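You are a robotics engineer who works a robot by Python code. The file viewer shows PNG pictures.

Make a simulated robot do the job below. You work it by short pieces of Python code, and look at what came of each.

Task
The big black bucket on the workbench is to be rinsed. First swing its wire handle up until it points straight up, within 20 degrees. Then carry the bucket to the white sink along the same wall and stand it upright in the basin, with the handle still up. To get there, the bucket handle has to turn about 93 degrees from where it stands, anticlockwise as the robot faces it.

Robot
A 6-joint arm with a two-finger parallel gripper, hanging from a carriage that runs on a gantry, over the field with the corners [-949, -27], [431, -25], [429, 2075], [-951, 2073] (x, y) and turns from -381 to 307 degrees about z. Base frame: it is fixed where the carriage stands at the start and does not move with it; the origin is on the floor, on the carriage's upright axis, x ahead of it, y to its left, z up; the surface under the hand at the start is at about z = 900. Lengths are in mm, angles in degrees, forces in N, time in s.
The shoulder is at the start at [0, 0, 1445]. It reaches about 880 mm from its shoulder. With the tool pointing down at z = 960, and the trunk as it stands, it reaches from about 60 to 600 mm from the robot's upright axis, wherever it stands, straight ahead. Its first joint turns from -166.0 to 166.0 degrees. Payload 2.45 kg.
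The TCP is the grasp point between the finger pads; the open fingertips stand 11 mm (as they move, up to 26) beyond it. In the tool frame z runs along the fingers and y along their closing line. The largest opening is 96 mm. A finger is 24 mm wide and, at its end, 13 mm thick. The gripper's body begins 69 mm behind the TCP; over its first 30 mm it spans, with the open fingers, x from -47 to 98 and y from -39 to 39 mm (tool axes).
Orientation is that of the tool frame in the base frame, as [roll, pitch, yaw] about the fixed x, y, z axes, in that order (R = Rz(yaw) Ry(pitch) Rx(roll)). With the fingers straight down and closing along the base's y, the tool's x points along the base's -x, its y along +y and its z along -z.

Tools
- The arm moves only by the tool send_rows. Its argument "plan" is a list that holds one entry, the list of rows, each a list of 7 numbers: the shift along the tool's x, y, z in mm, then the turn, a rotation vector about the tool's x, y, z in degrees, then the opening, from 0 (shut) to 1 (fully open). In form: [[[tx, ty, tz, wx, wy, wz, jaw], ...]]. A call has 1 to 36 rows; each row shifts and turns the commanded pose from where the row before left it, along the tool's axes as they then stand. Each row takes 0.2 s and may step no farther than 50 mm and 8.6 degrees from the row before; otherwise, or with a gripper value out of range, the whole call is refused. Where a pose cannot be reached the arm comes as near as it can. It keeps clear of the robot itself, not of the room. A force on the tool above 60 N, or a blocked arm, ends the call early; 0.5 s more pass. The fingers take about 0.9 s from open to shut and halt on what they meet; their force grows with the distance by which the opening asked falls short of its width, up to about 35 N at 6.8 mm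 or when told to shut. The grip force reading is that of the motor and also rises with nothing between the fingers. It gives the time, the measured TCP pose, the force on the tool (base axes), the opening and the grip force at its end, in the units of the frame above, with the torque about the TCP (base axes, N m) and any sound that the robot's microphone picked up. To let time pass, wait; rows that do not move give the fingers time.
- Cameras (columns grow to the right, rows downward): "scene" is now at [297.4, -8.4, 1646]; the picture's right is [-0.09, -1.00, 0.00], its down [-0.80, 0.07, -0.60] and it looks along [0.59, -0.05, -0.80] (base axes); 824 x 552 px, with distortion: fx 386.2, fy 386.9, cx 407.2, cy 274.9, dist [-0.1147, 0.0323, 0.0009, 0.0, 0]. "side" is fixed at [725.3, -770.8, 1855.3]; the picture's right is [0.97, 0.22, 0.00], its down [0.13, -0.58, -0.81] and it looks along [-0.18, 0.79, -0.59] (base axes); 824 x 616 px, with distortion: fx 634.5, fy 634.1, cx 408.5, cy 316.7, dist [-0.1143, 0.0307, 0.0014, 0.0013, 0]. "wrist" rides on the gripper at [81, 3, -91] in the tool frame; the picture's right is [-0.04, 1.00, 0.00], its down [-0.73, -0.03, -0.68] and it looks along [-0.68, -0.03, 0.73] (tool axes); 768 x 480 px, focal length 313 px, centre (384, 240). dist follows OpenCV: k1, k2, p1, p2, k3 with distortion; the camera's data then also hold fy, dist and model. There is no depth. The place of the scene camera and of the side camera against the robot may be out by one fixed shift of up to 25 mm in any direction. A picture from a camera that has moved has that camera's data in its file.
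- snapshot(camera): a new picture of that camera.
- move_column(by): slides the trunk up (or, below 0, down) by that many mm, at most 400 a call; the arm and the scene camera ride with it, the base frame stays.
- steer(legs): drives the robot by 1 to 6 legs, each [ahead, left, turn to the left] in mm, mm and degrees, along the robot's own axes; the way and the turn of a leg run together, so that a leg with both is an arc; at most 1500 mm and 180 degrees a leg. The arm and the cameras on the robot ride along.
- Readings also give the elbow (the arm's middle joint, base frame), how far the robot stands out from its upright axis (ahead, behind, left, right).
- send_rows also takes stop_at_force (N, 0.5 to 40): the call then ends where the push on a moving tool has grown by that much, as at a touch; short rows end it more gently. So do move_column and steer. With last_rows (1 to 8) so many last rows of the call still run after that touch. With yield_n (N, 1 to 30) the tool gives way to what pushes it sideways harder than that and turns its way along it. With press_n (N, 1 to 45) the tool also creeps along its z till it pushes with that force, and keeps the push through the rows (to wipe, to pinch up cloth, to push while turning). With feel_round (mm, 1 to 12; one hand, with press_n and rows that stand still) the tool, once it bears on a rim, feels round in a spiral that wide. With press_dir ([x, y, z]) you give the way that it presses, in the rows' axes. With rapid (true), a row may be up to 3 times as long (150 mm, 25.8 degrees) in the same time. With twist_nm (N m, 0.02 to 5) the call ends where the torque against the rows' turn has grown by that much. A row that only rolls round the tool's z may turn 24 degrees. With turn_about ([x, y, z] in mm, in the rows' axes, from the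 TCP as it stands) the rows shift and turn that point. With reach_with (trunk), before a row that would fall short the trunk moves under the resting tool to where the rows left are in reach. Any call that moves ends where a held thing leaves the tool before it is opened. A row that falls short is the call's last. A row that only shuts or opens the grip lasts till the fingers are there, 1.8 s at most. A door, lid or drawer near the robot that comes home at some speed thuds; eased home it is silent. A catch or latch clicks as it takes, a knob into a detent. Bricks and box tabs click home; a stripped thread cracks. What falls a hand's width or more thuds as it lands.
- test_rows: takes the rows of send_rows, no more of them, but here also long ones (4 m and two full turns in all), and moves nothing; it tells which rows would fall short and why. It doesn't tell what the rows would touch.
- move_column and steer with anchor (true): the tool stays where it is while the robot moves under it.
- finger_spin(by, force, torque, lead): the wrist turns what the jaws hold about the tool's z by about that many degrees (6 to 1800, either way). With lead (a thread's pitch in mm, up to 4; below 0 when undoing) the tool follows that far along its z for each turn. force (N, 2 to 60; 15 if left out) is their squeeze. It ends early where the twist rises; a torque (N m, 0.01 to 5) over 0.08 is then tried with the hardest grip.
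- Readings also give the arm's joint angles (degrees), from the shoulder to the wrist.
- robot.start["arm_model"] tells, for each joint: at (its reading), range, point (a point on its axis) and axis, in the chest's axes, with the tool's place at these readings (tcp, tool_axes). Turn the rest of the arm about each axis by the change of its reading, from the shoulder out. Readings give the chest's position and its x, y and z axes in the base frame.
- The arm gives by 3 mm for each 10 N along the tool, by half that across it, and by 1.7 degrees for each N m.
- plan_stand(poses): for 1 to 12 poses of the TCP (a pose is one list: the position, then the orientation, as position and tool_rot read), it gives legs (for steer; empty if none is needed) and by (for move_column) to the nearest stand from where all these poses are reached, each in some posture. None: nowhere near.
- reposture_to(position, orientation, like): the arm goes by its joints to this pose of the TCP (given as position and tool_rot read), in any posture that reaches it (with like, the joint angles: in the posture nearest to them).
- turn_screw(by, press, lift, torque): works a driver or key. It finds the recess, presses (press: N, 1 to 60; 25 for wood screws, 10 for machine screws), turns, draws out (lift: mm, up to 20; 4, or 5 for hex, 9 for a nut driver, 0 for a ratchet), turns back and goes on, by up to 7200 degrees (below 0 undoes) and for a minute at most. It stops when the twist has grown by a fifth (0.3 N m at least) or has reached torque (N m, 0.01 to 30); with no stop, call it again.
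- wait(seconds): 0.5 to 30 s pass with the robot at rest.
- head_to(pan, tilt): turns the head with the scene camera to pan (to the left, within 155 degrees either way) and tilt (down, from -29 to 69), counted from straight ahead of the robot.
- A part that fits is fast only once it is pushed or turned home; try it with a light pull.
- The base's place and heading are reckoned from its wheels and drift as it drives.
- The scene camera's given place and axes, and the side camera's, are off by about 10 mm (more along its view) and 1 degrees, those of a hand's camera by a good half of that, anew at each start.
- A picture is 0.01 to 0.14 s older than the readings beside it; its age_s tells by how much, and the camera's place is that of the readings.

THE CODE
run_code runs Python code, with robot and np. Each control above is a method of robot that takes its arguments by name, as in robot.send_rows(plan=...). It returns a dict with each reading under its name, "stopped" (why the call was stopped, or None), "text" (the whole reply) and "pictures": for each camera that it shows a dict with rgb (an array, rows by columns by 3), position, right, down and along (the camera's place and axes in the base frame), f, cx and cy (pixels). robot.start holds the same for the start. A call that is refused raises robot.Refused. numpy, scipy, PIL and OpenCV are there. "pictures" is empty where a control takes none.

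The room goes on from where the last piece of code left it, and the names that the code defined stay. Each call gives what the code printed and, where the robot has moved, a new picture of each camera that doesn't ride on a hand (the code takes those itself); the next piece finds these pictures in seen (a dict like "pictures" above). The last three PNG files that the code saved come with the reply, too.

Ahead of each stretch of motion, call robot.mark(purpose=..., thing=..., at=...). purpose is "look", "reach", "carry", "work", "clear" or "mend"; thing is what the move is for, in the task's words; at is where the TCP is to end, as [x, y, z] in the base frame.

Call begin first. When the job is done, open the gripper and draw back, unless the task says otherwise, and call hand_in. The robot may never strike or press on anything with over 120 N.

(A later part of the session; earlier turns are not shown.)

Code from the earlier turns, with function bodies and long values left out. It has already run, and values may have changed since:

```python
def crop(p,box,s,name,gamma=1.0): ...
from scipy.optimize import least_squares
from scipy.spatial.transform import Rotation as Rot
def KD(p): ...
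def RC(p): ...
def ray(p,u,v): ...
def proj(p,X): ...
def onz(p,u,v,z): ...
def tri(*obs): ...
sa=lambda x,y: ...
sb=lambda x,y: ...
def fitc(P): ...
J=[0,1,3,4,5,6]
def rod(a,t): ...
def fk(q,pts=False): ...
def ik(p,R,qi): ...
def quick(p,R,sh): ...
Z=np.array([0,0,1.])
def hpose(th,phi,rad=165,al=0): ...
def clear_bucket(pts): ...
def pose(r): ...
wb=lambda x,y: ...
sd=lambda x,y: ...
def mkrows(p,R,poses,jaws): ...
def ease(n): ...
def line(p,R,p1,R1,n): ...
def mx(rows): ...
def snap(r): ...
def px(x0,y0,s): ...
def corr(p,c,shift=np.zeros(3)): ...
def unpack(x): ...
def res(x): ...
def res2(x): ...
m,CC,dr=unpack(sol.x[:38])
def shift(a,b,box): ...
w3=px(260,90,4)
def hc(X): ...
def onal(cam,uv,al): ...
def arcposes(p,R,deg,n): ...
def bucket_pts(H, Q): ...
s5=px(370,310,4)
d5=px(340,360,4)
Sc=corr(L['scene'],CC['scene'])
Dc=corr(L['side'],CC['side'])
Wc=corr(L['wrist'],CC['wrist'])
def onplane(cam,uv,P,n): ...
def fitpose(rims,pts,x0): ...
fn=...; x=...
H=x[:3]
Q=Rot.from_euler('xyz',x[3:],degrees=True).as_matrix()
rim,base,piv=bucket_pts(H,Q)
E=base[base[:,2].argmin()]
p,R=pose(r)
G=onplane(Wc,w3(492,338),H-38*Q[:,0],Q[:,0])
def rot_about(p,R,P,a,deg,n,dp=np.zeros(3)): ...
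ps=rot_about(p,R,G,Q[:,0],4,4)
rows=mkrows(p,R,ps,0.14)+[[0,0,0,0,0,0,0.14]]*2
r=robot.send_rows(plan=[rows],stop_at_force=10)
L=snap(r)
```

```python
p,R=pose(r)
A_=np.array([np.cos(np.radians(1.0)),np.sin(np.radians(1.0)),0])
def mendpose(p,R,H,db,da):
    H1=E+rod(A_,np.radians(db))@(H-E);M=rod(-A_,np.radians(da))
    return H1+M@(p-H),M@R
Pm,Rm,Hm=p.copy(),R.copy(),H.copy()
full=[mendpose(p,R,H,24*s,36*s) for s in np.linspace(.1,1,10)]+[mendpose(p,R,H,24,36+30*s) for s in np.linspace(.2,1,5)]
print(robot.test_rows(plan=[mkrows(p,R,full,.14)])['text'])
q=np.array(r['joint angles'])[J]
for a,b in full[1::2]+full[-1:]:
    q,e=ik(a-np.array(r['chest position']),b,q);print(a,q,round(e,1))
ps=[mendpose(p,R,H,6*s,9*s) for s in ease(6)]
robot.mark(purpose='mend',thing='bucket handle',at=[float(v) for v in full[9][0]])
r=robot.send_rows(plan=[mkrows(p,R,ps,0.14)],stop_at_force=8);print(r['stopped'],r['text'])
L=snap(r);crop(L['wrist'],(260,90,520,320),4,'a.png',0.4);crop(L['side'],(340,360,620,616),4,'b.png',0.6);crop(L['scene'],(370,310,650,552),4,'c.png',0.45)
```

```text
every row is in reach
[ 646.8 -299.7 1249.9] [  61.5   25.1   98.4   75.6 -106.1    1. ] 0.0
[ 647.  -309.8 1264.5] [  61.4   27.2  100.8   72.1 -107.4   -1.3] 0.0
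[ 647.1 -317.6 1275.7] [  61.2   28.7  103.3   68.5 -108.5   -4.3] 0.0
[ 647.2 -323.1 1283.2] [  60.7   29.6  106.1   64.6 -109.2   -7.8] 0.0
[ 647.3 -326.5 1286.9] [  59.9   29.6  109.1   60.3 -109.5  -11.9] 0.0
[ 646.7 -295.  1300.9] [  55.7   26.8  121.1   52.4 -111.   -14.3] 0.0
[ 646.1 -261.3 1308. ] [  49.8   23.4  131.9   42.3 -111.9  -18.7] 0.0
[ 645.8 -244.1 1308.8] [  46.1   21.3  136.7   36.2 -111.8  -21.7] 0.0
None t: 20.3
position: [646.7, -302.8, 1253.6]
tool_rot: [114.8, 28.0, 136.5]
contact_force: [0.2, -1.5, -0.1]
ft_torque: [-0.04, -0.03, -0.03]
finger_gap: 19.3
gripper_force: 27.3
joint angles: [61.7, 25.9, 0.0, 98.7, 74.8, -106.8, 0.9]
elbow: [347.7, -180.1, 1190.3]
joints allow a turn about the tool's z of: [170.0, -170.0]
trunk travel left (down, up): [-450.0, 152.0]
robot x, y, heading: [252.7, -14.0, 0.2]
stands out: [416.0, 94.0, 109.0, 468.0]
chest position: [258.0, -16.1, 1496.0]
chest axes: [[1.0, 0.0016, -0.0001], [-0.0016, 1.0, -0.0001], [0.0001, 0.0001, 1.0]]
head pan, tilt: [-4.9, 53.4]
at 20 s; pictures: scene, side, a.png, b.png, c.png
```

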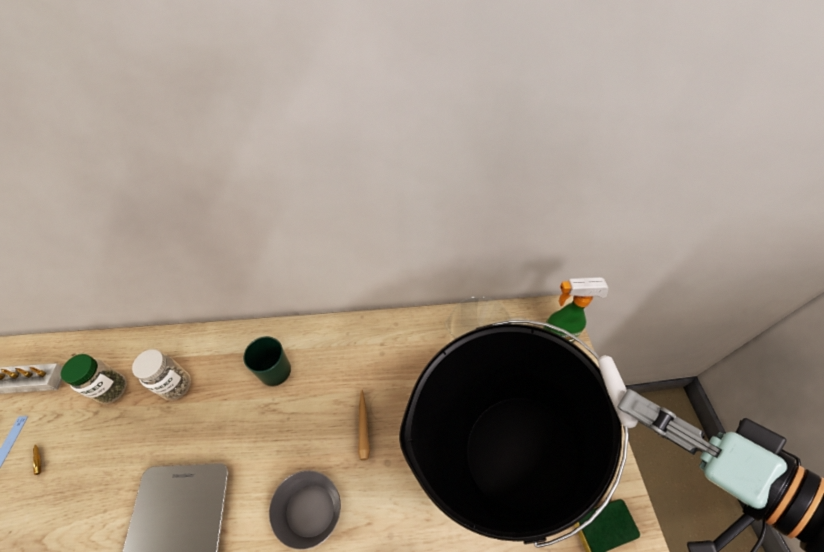

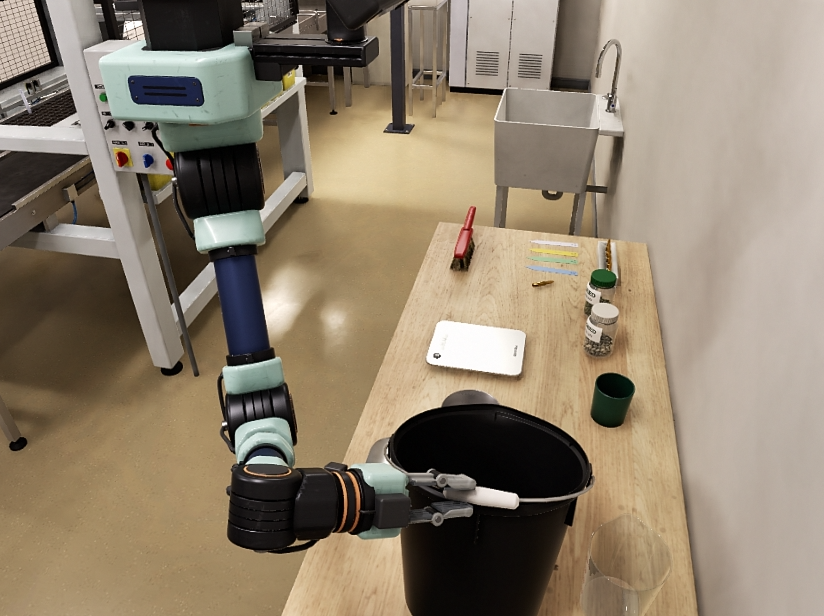

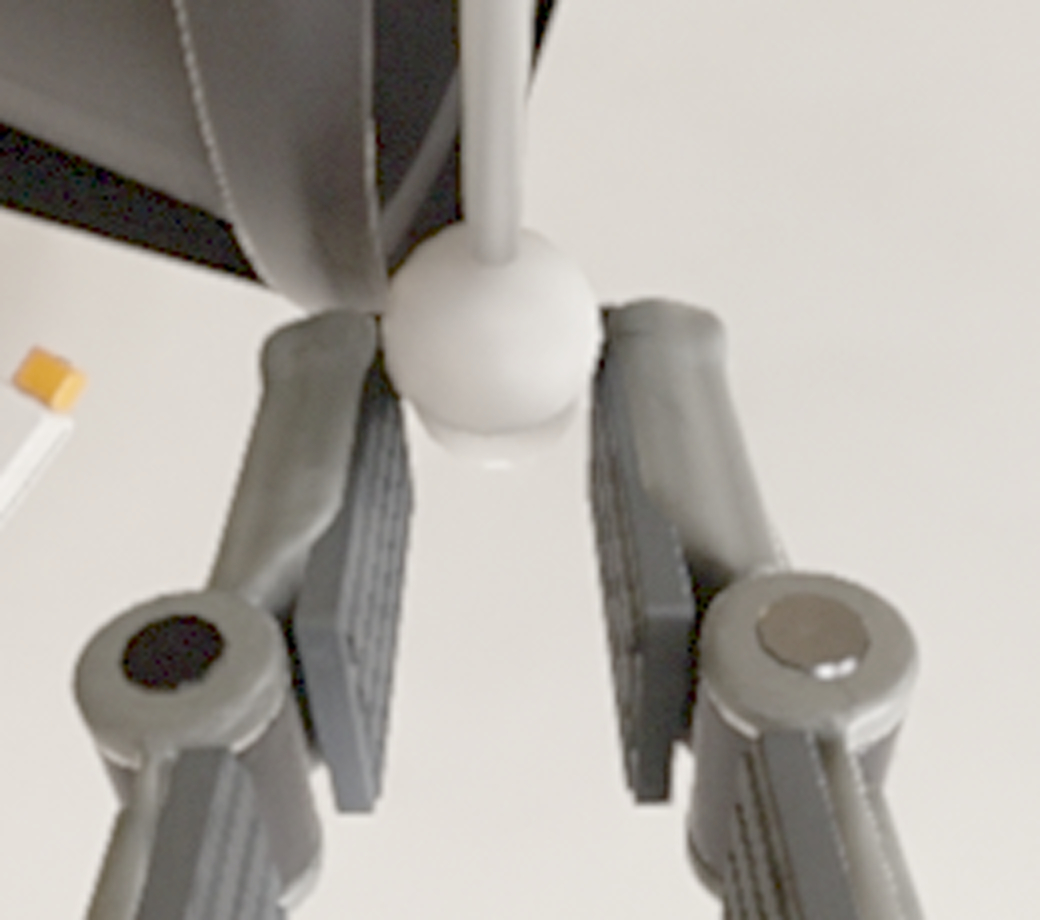

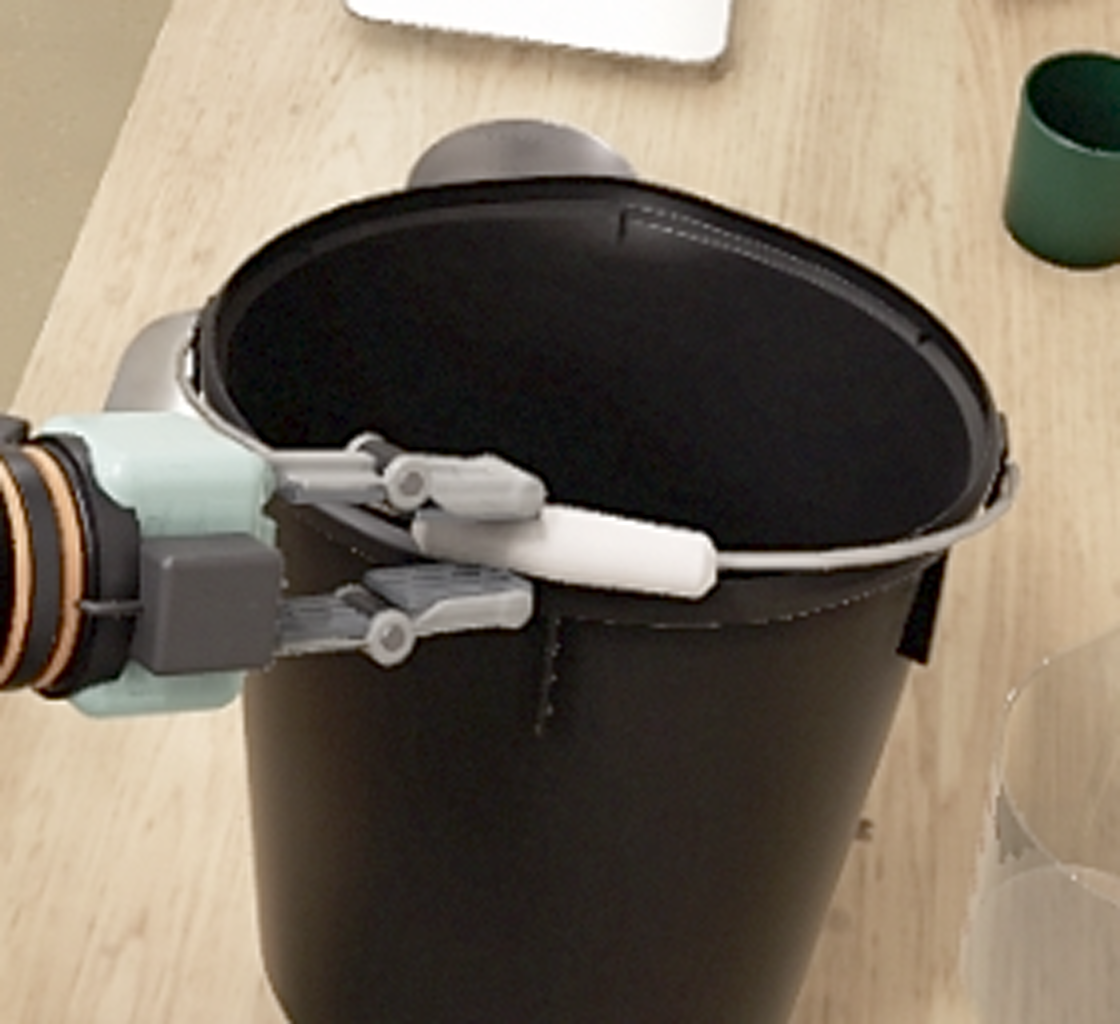

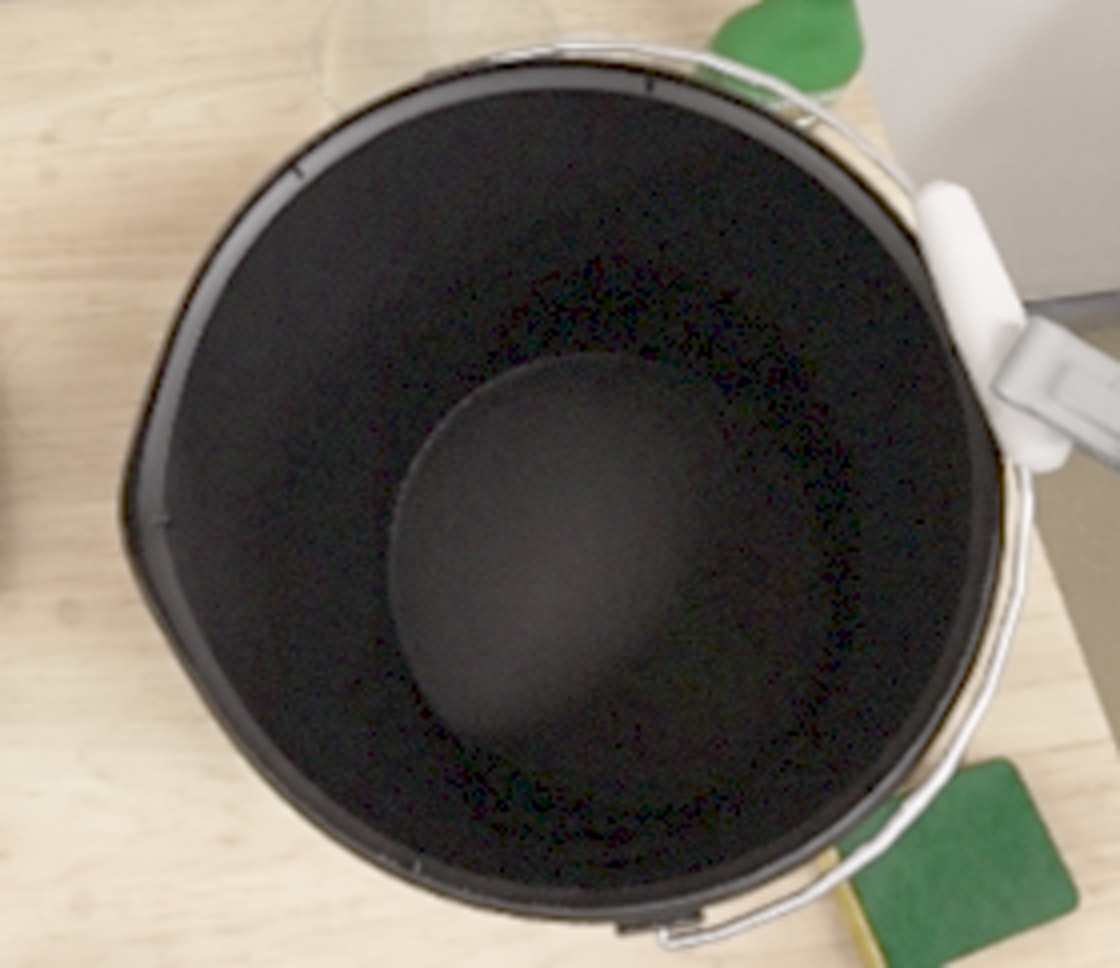

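```python
Sc=corr(L['scene'],CC['scene']);Dc=corr(L['side'],CC['side'])
x,fn=fitpose([(Sc,[s5(*q) for q in [(200,255),(280,162),(380,98),(800,130),(880,200),(1003,520),(975,650),(880,790),(770,877),(560,918),(420,890),(300,822)]]),
 (Dc,[d5(*q) for q in [(260,246),(340,203),(850,266),(920,315),(970,368)]])],
 [(Sc,[-143.6,0,0],s5(668,940),.7),(Dc,[-143.6,0,0],d5(188,346),1.5),(Dc,[143.6,0,0],d5(1011,464),1.5)],x)
print(x,fn)
H=x[:3];Q=Rot.from_euler('xyz',x[3:],degrees=True).as_matrix()
n_=Q[:,2];hd=np.array([n_[0],n_[1],0]);hd/=np.linalg.norm(hd);beta=np.degrees(np.arccos(n_[2]));KA=np.cross(hd,Z)
E=H-242.5*n_+101.9*(hd*n_[2]-Z*np.sin(np.radians(beta)));print(E,beta,KA*100)
def mendpose(p,R,db,drel):
    B=rod(KA,np.radians(db));M=rod(-Q[:,0],np.radians(drel))
    return E+B@(H+M@(p-H)-E),B@M@R
p,R=pose(r)
ps=[mendpose(p,R,beta*s,(beta+24)*s) for s in ease(10)]
print(ps[-1][0],E+rod(KA,np.radians(beta))@(H-E))
if abs(E[2]-902)<4 and np.abs(fn).max()<4:
    r=robot.send_rows(plan=[mkrows(p,R,ps,0.14)],stop_at_force=8);print(r['stopped'],r['text'])
    L=snap(r);crop(L['wrist'],(260,90,520,320),4,'a.png',0.4);crop(L['side'],(340,360,620,616),4,'b.png',0.6);crop(L['scene'],(420,310,700,552),4,'c.png',0.45)
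```

```text
[ 679.2 -161.6 1163.   -19.3    2.3    1.6] [ 2.2  1.7  1.   1.2  0.6  1.6  0.8 -1.   0.1 -0.5  0.3  1.3 -1.4  0.9
  0.4 -2.  -2.2  0.5 -0.6  1.4 -1.3 -0.8  1.7]
[ 680.5 -146.5  900.4] 19.479934590002134 [99.6 -8.8  0. ]
[ 634.7 -340.9 1281.5] [ 671.5 -248.  1142.9]
None t: 23.1
position: [634.8, -339.7, 1282.3]
tool_rot: [136.1, 44.9, 150.4]
contact_force: [0.0, 0.4, 1.2]
ft_torque: [0.03, 0.0, 0.02]
finger_gap: 19.3
gripper_force: 20.9
joint angles: [63.4, 30.0, 0.0, 104.8, 65.5, -109.4, -13.8]
elbow: [353.2, -201.1, 1210.6]
joints allow a turn about the tool's z of: [180.0, -150.0]
trunk travel left (down, up): [-450.0, 152.0]
robot x, y, heading: [252.7, -14.0, 0.2]
stands out: [405.0, 94.0, 110.0, 464.0]
chest position: [258.1, -16.1, 1496.0]
chest axes: [[1.0, 0.0017, 0.0001], [-0.0017, 1.0, 0.0], [-0.0001, 0.0, 1.0]]
head pan, tilt: [-4.9, 53.4]
at 23 s; pictures: scene, side, a.png, b.png, c.png
```

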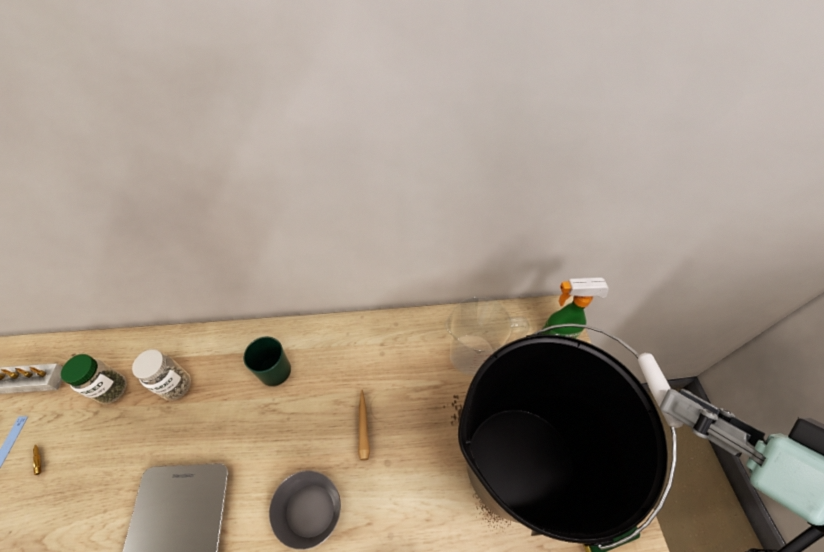

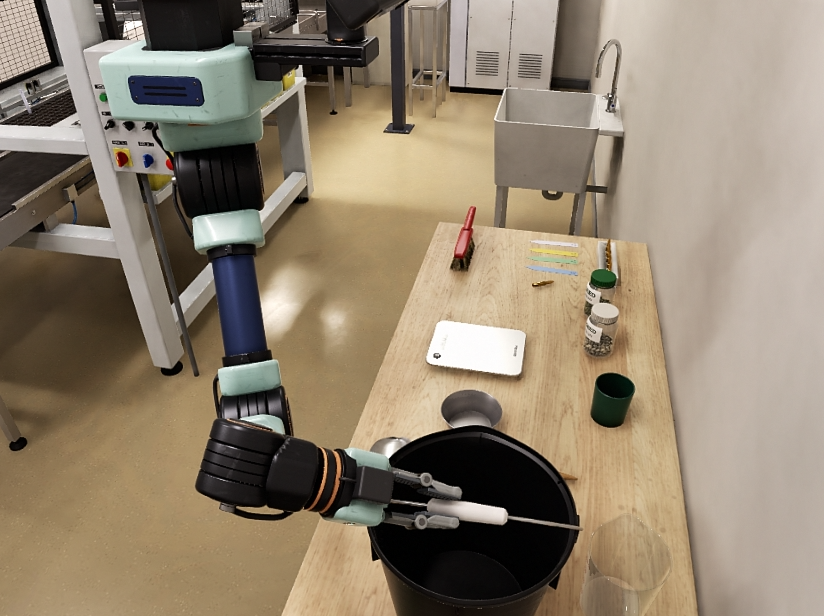

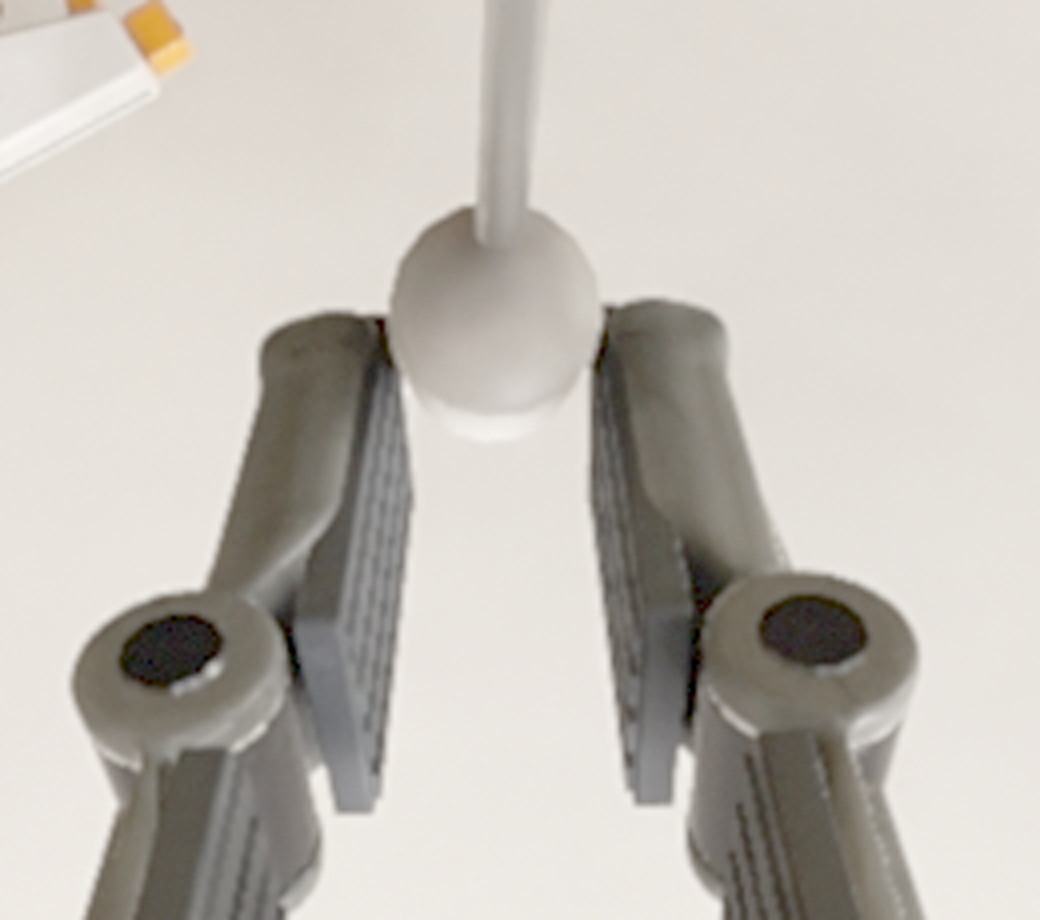

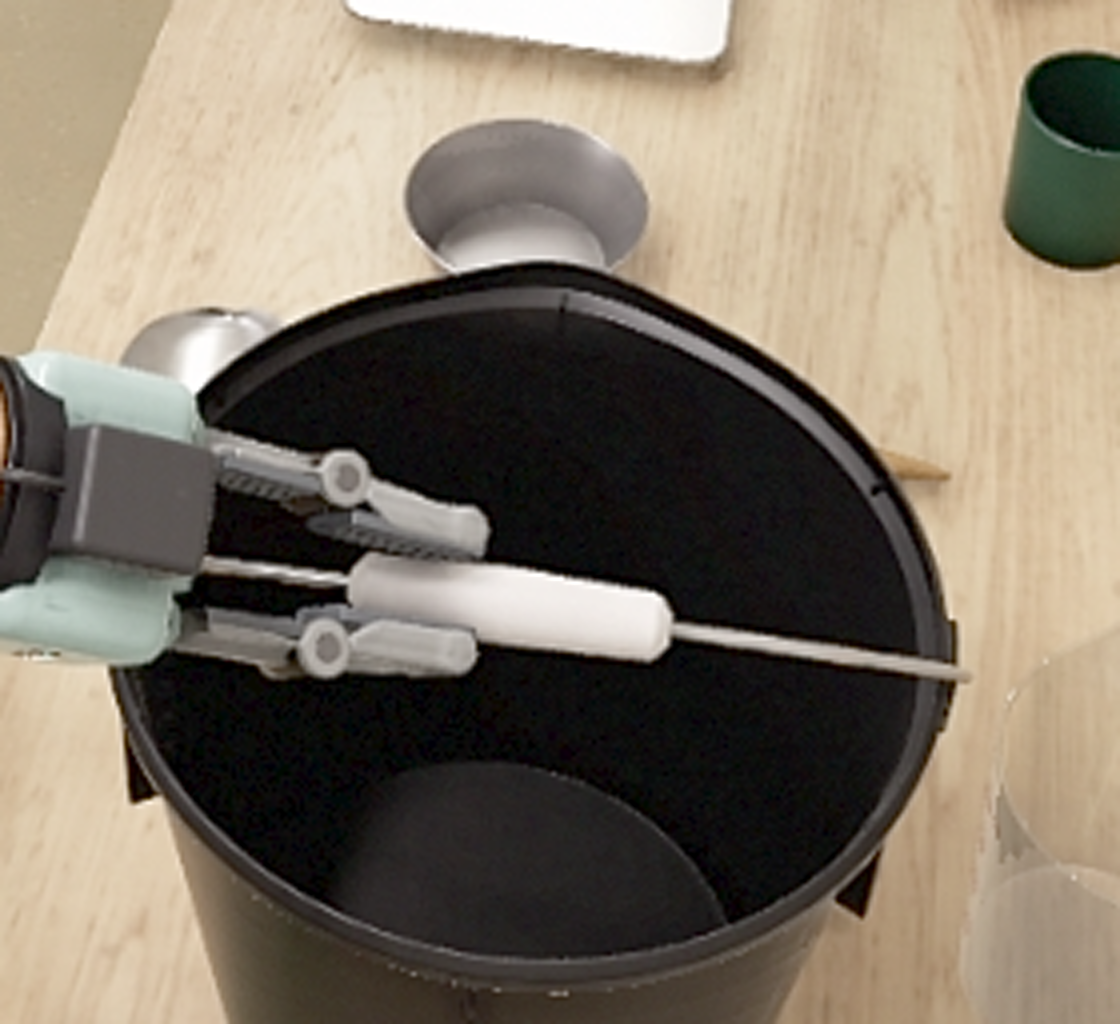

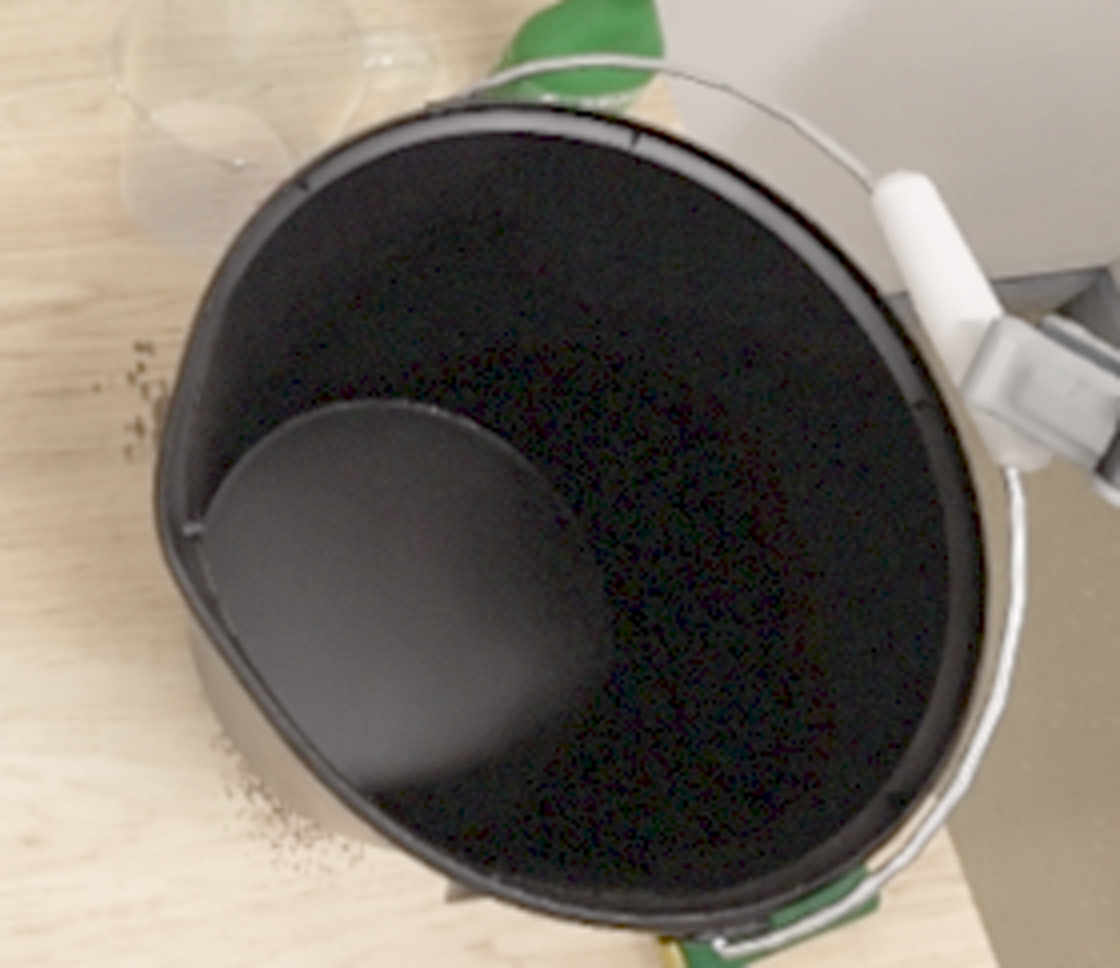

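```python
Sc=corr(L['scene'],CC['scene']);Dc=corr(L['side'],CC['side']);Wc=corr(L['wrist'],CC['wrist']);s6=px(420,310,4)
x,fn=fitpose([(Sc,[s6(*q) for q in [(230,240),(300,167),(380,123),(700,140),(800,205),(860,264),(940,380),(986,600),(950,755),(700,929),(600,927),(400,858)]]),
 (Dc,[d5(*q) for q in [(220,385),(280,335),(800,375),(870,450),(920,535),(930,760),(890,835)]])],
 [(Sc,[-143.6,0,0],s6(720,947),.7),(Sc,[143.6,0,0],s6(460,104),2)],[671,-248,1146,0,0,0])
print(x,fn)
H=x[:3];Q=Rot.from_euler('xyz',x[3:],degrees=True).as_matrix()
gf=tri((Sc,*s6(898,180)),(Dc,*d5(670,630)));gn=tri((Sc,*s6(1022,458)),(Dc,*d5(350,585)),(Wc,*w3(495,310)))
print(gf,gn);Gm=(gf[0]+gn[0])/2;print(Gm,Q.T@(Gm-H),(gf[0]-gn[0]))
p,R=pose(r);print('grip mid in tool',R.T@(Gm-p),'axis in tool',R.T@Q[:,0]*100,'H in tool',R.T@(H-p))
```

```text
[ 667.4 -241.9 1142.5   -1.2   -0.     2.7] [ 1.8  1.2  0.5  1.4  0.6 -0.1  0.3 -1.2 -0.3  0.8  0.7  3.1 -1.8  1.7
  1.6 -1.9 -2.7  1.   2.8 -1.  -1.2 -2.5  1.1]
(array([ 714.5, -325.9, 1263.2]), [0.5, 0.5]) (array([ 627.1, -327.7, 1261.3]), [2.8, 2.8, 0.1])
[ 670.8 -326.8 1262.2] [ -0.4 -87.5 117.8] [87.4  1.8  1.9]
grip mid in tool [-3.5 -1.1 43.1] axis in tool [-59.9  -2.9  80. ] H in tool [112.8  14.  131.3]
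at 23 s; pictures: none, as the robot has not moved
```

```python
C=np.array([668.5,-243,1145.]);yaw=np.radians(1.8)
ax=np.array([np.cos(yaw),np.sin(yaw),0]);side=np.array([np.sin(yaw),-np.cos(yaw),0])
h=hc(Gm);th=np.degrees(np.arctan2(h[2],h[1]));print(h,th,np.hypot(h[1],h[2]))
_,Rn=hpose(th,52);pn=Gm-5*Rn[:,2]-1.0*Rn[:,1]
rows=[[0,0,0,0,0,0,0.34]]+mkrows(p,R,line(p,R,pn,Rn,5),0.34)
t=robot.test_rows(plan=[rows+mkrows(pn,Rn,arcposes(pn,Rn,90-th,8),0)])['text'];print(pn,t)
a,b=arcposes(pn,Rn,90-th,8)[-1];print(ik(a-np.array(r['chest position']),b,np.array(r['joint angles'])[J]))
if 'every row' in t:
    robot.mark(purpose='mend',thing='bucket handle',at=[float(v) for v in pn])
    r=robot.send_rows(plan=[rows],stop_at_force=5);print(r['stopped'],r['text'])
    L=snap(r);crop(L['wrist'],(160,0,620,400),2,'a.png',0.5);crop(L['side'],(340,360,620,616),4,'b.png',0.6);crop(L['scene'],(460,310,760,552),4,'c.png',0.45)
```

```text
[ -0.3  83.8 117.2] 54.4427114888661 144.10075633240302
[ 667.  -329.5 1264.2] every row is in reach
(array([  45.2,   20.1,  132.3,   37.1, -107.3,  -20.8]), np.float64(1.414213542817941e-06))
None t: 25.6
position: [666.9, -329.3, 1264.5]
tool_rot: [131.6, 40.0, 145.8]
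contact_force: [-0.1, -0.8, 1.2]
ft_torque: [-0.02, -0.02, -0.02]
finger_gap: 32.8
gripper_force: 0.6
joint angles: [59.2, 29.9, 0.0, 100.5, 63.2, -106.0, -10.5]
elbow: [364.5, -194.2, 1208.3]
joints allow a turn about the tool's z of: [180.0, -160.0]
trunk travel left (down, up): [-450.0, 152.0]
robot x, y, heading: [252.7, -14.0, 0.2]
stands out: [437.0, 94.0, 110.0, 461.0]
chest position: [258.0, -16.1, 1496.0]
chest axes: [[1.0, 0.0017, 0.0], [-0.0017, 1.0, 0.0], [0.0, 0.0, 1.0]]
head pan, tilt: [-4.9, 53.3]
at 26 s; pictures: scene, side, a.png, b.png, c.png
```

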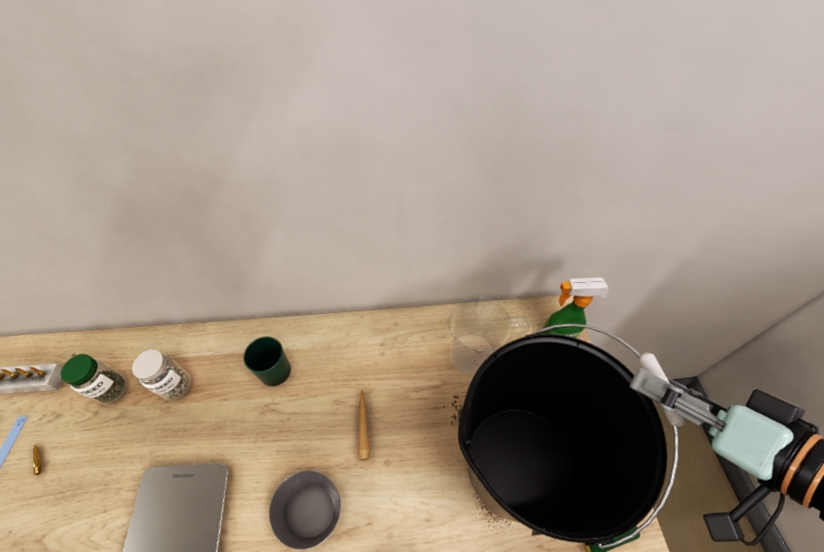

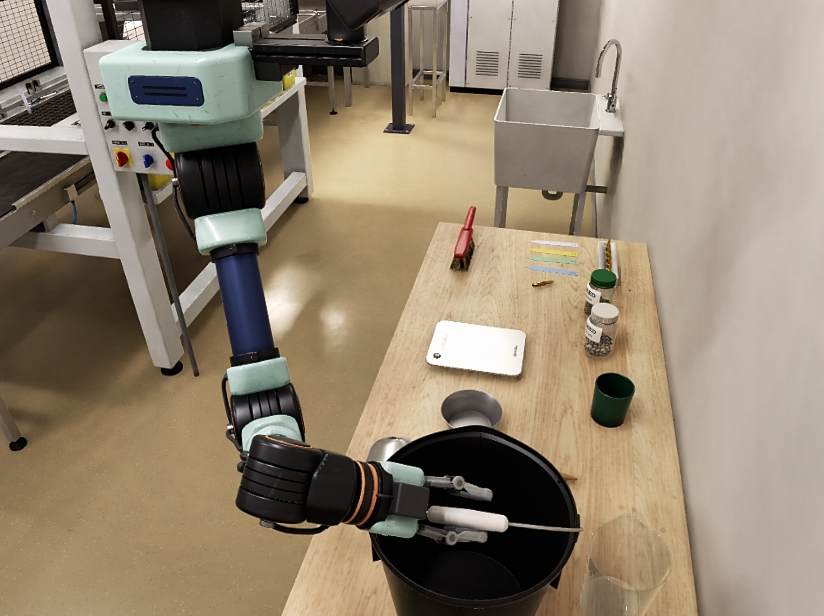

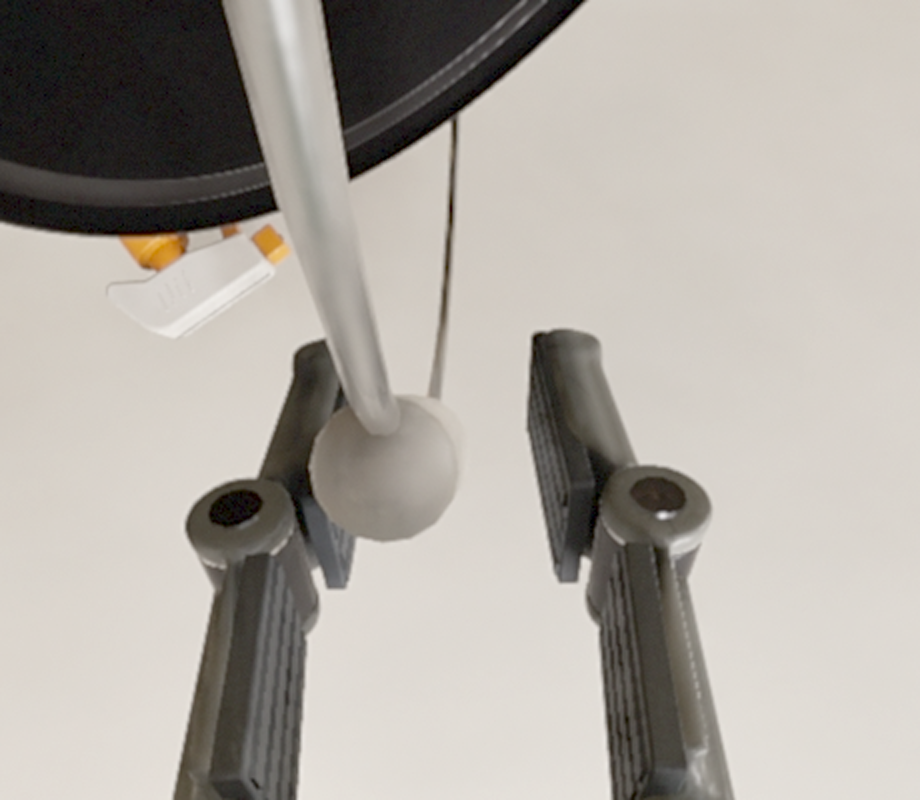

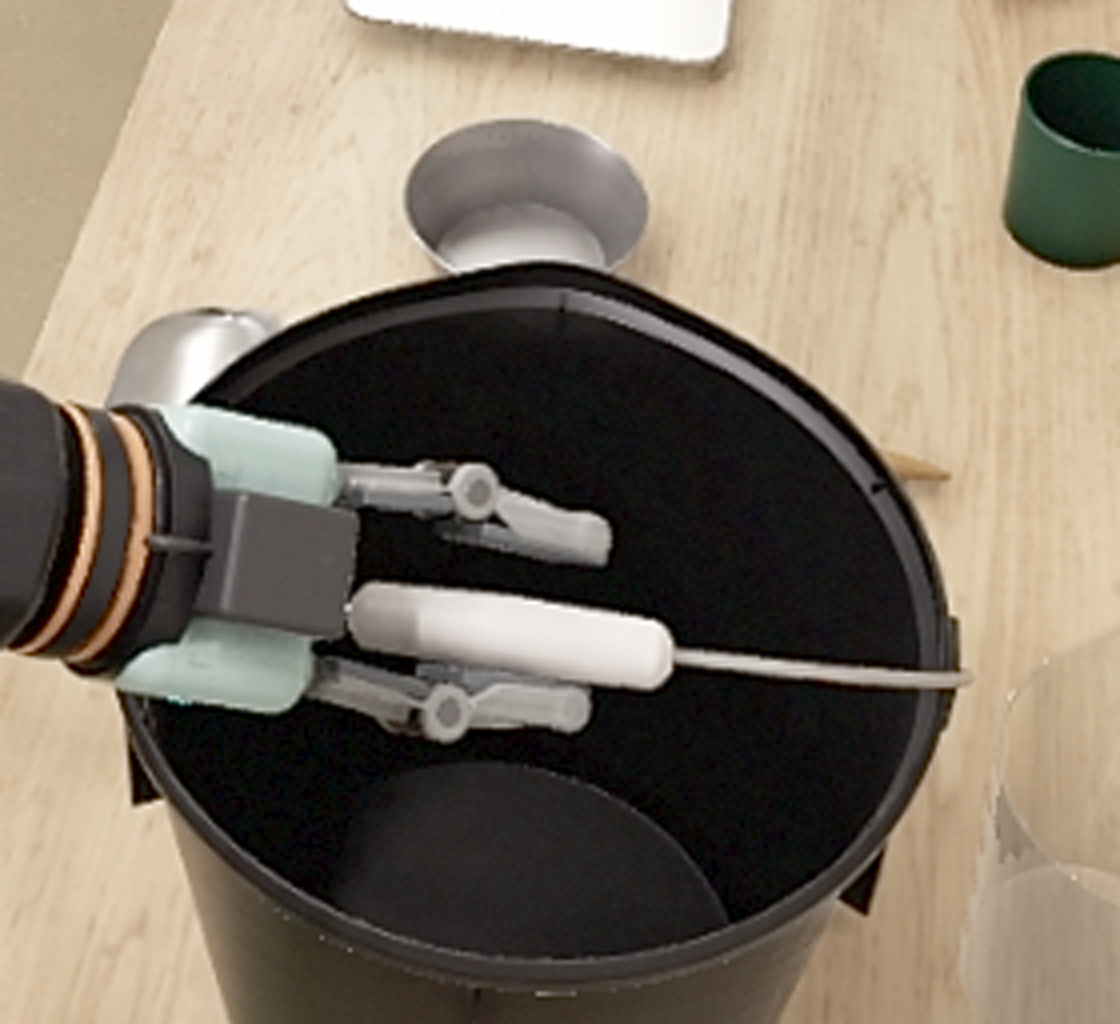

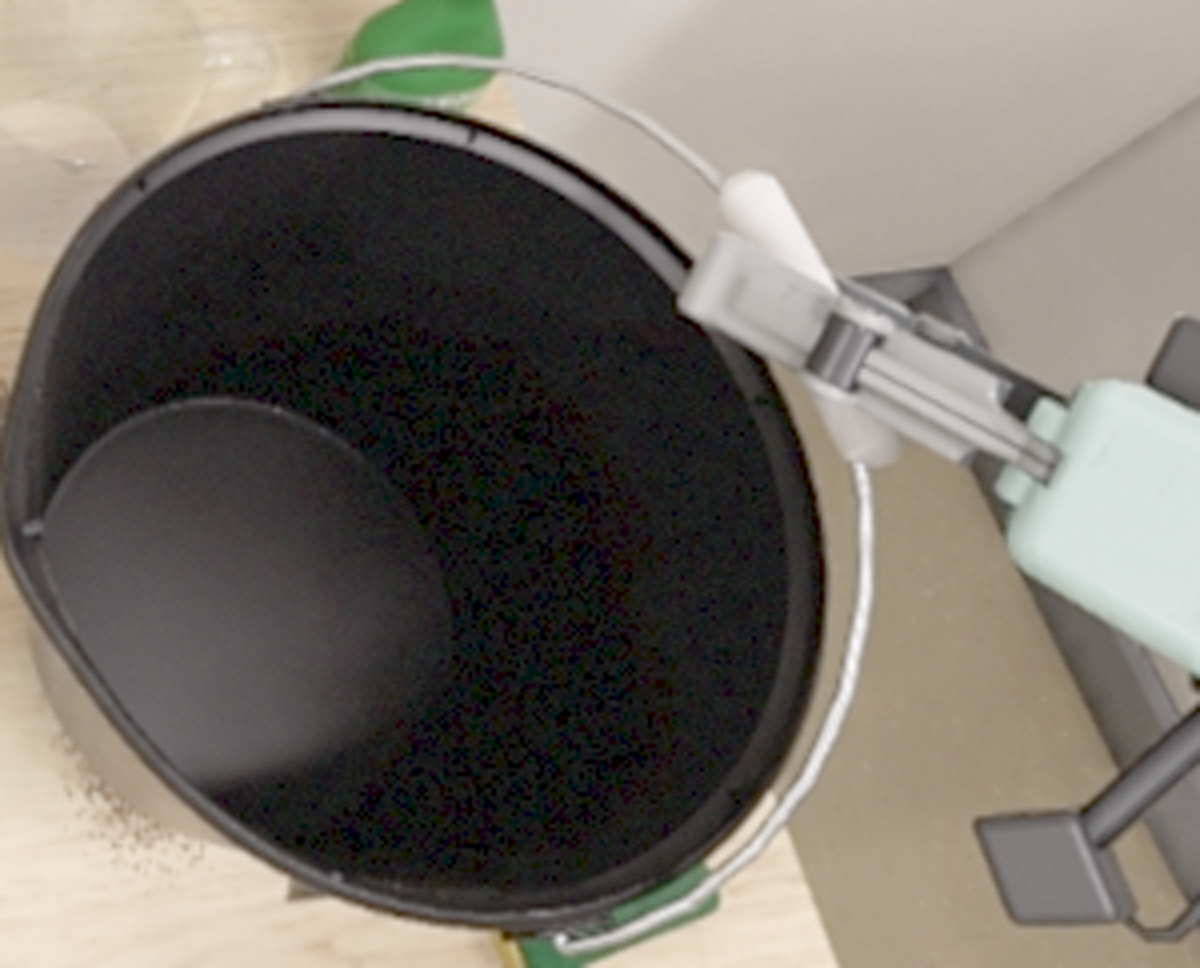

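```python
p,R=pose(r)
ps=arcposes(p,R,90-th,9)
robot.mark(purpose='work',thing='bucket handle',at=[float(v) for v in ps[-1][0]])
r=robot.send_rows(plan=[[[0,0,0,0,0,0,0]]]);print(r['finger_gap'],r['gripper_force'],r['contact_force'])
if 16<r['finger_gap']<24:
    r=robot.send_rows(plan=[mkrows(p,R,ps,0)]);print(r['stopped'],r['text'])
L=snap(r);crop(L['wrist'],(160,0,620,400),2,'a.png',0.5);crop(L['side'],(340,360,620,616),4,'b.png',0.6);crop(L['scene'],(420,310,700,552),4,'c.png',0.45)
```

```text
19.6 35.5 [0.0, 0.3, -0.3]
None t: 28.6
position: [664.9, -246.1, 1291.5]
tool_rot: [-178.8, 51.9, -177.6]
contact_force: [0.6, -0.8, 3.2]
ft_torque: [-0.06, 0.03, 0.0]
finger_gap: 19.6
gripper_force: 34.7
joint angles: [45.3, 20.2, 0.0, 132.5, 36.4, -107.3, -21.2]
elbow: [369.1, -127.7, 1175.7]
joints allow a turn about the tool's z of: [190.0, -150.0]
trunk travel left (down, up): [-450.0, 152.0]
robot x, y, heading: [252.7, -14.0, 0.2]
stands out: [434.0, 97.0, 109.0, 282.0]
chest position: [258.1, -16.2, 1496.0]
chest axes: [[1.0, 0.0016, 0.0001], [-0.0016, 1.0, -0.0001], [-0.0001, 0.0001, 1.0]]
head pan, tilt: [-4.9, 53.4]
at 29 s; pictures: scene, side, a.png, b.png, c.png
```

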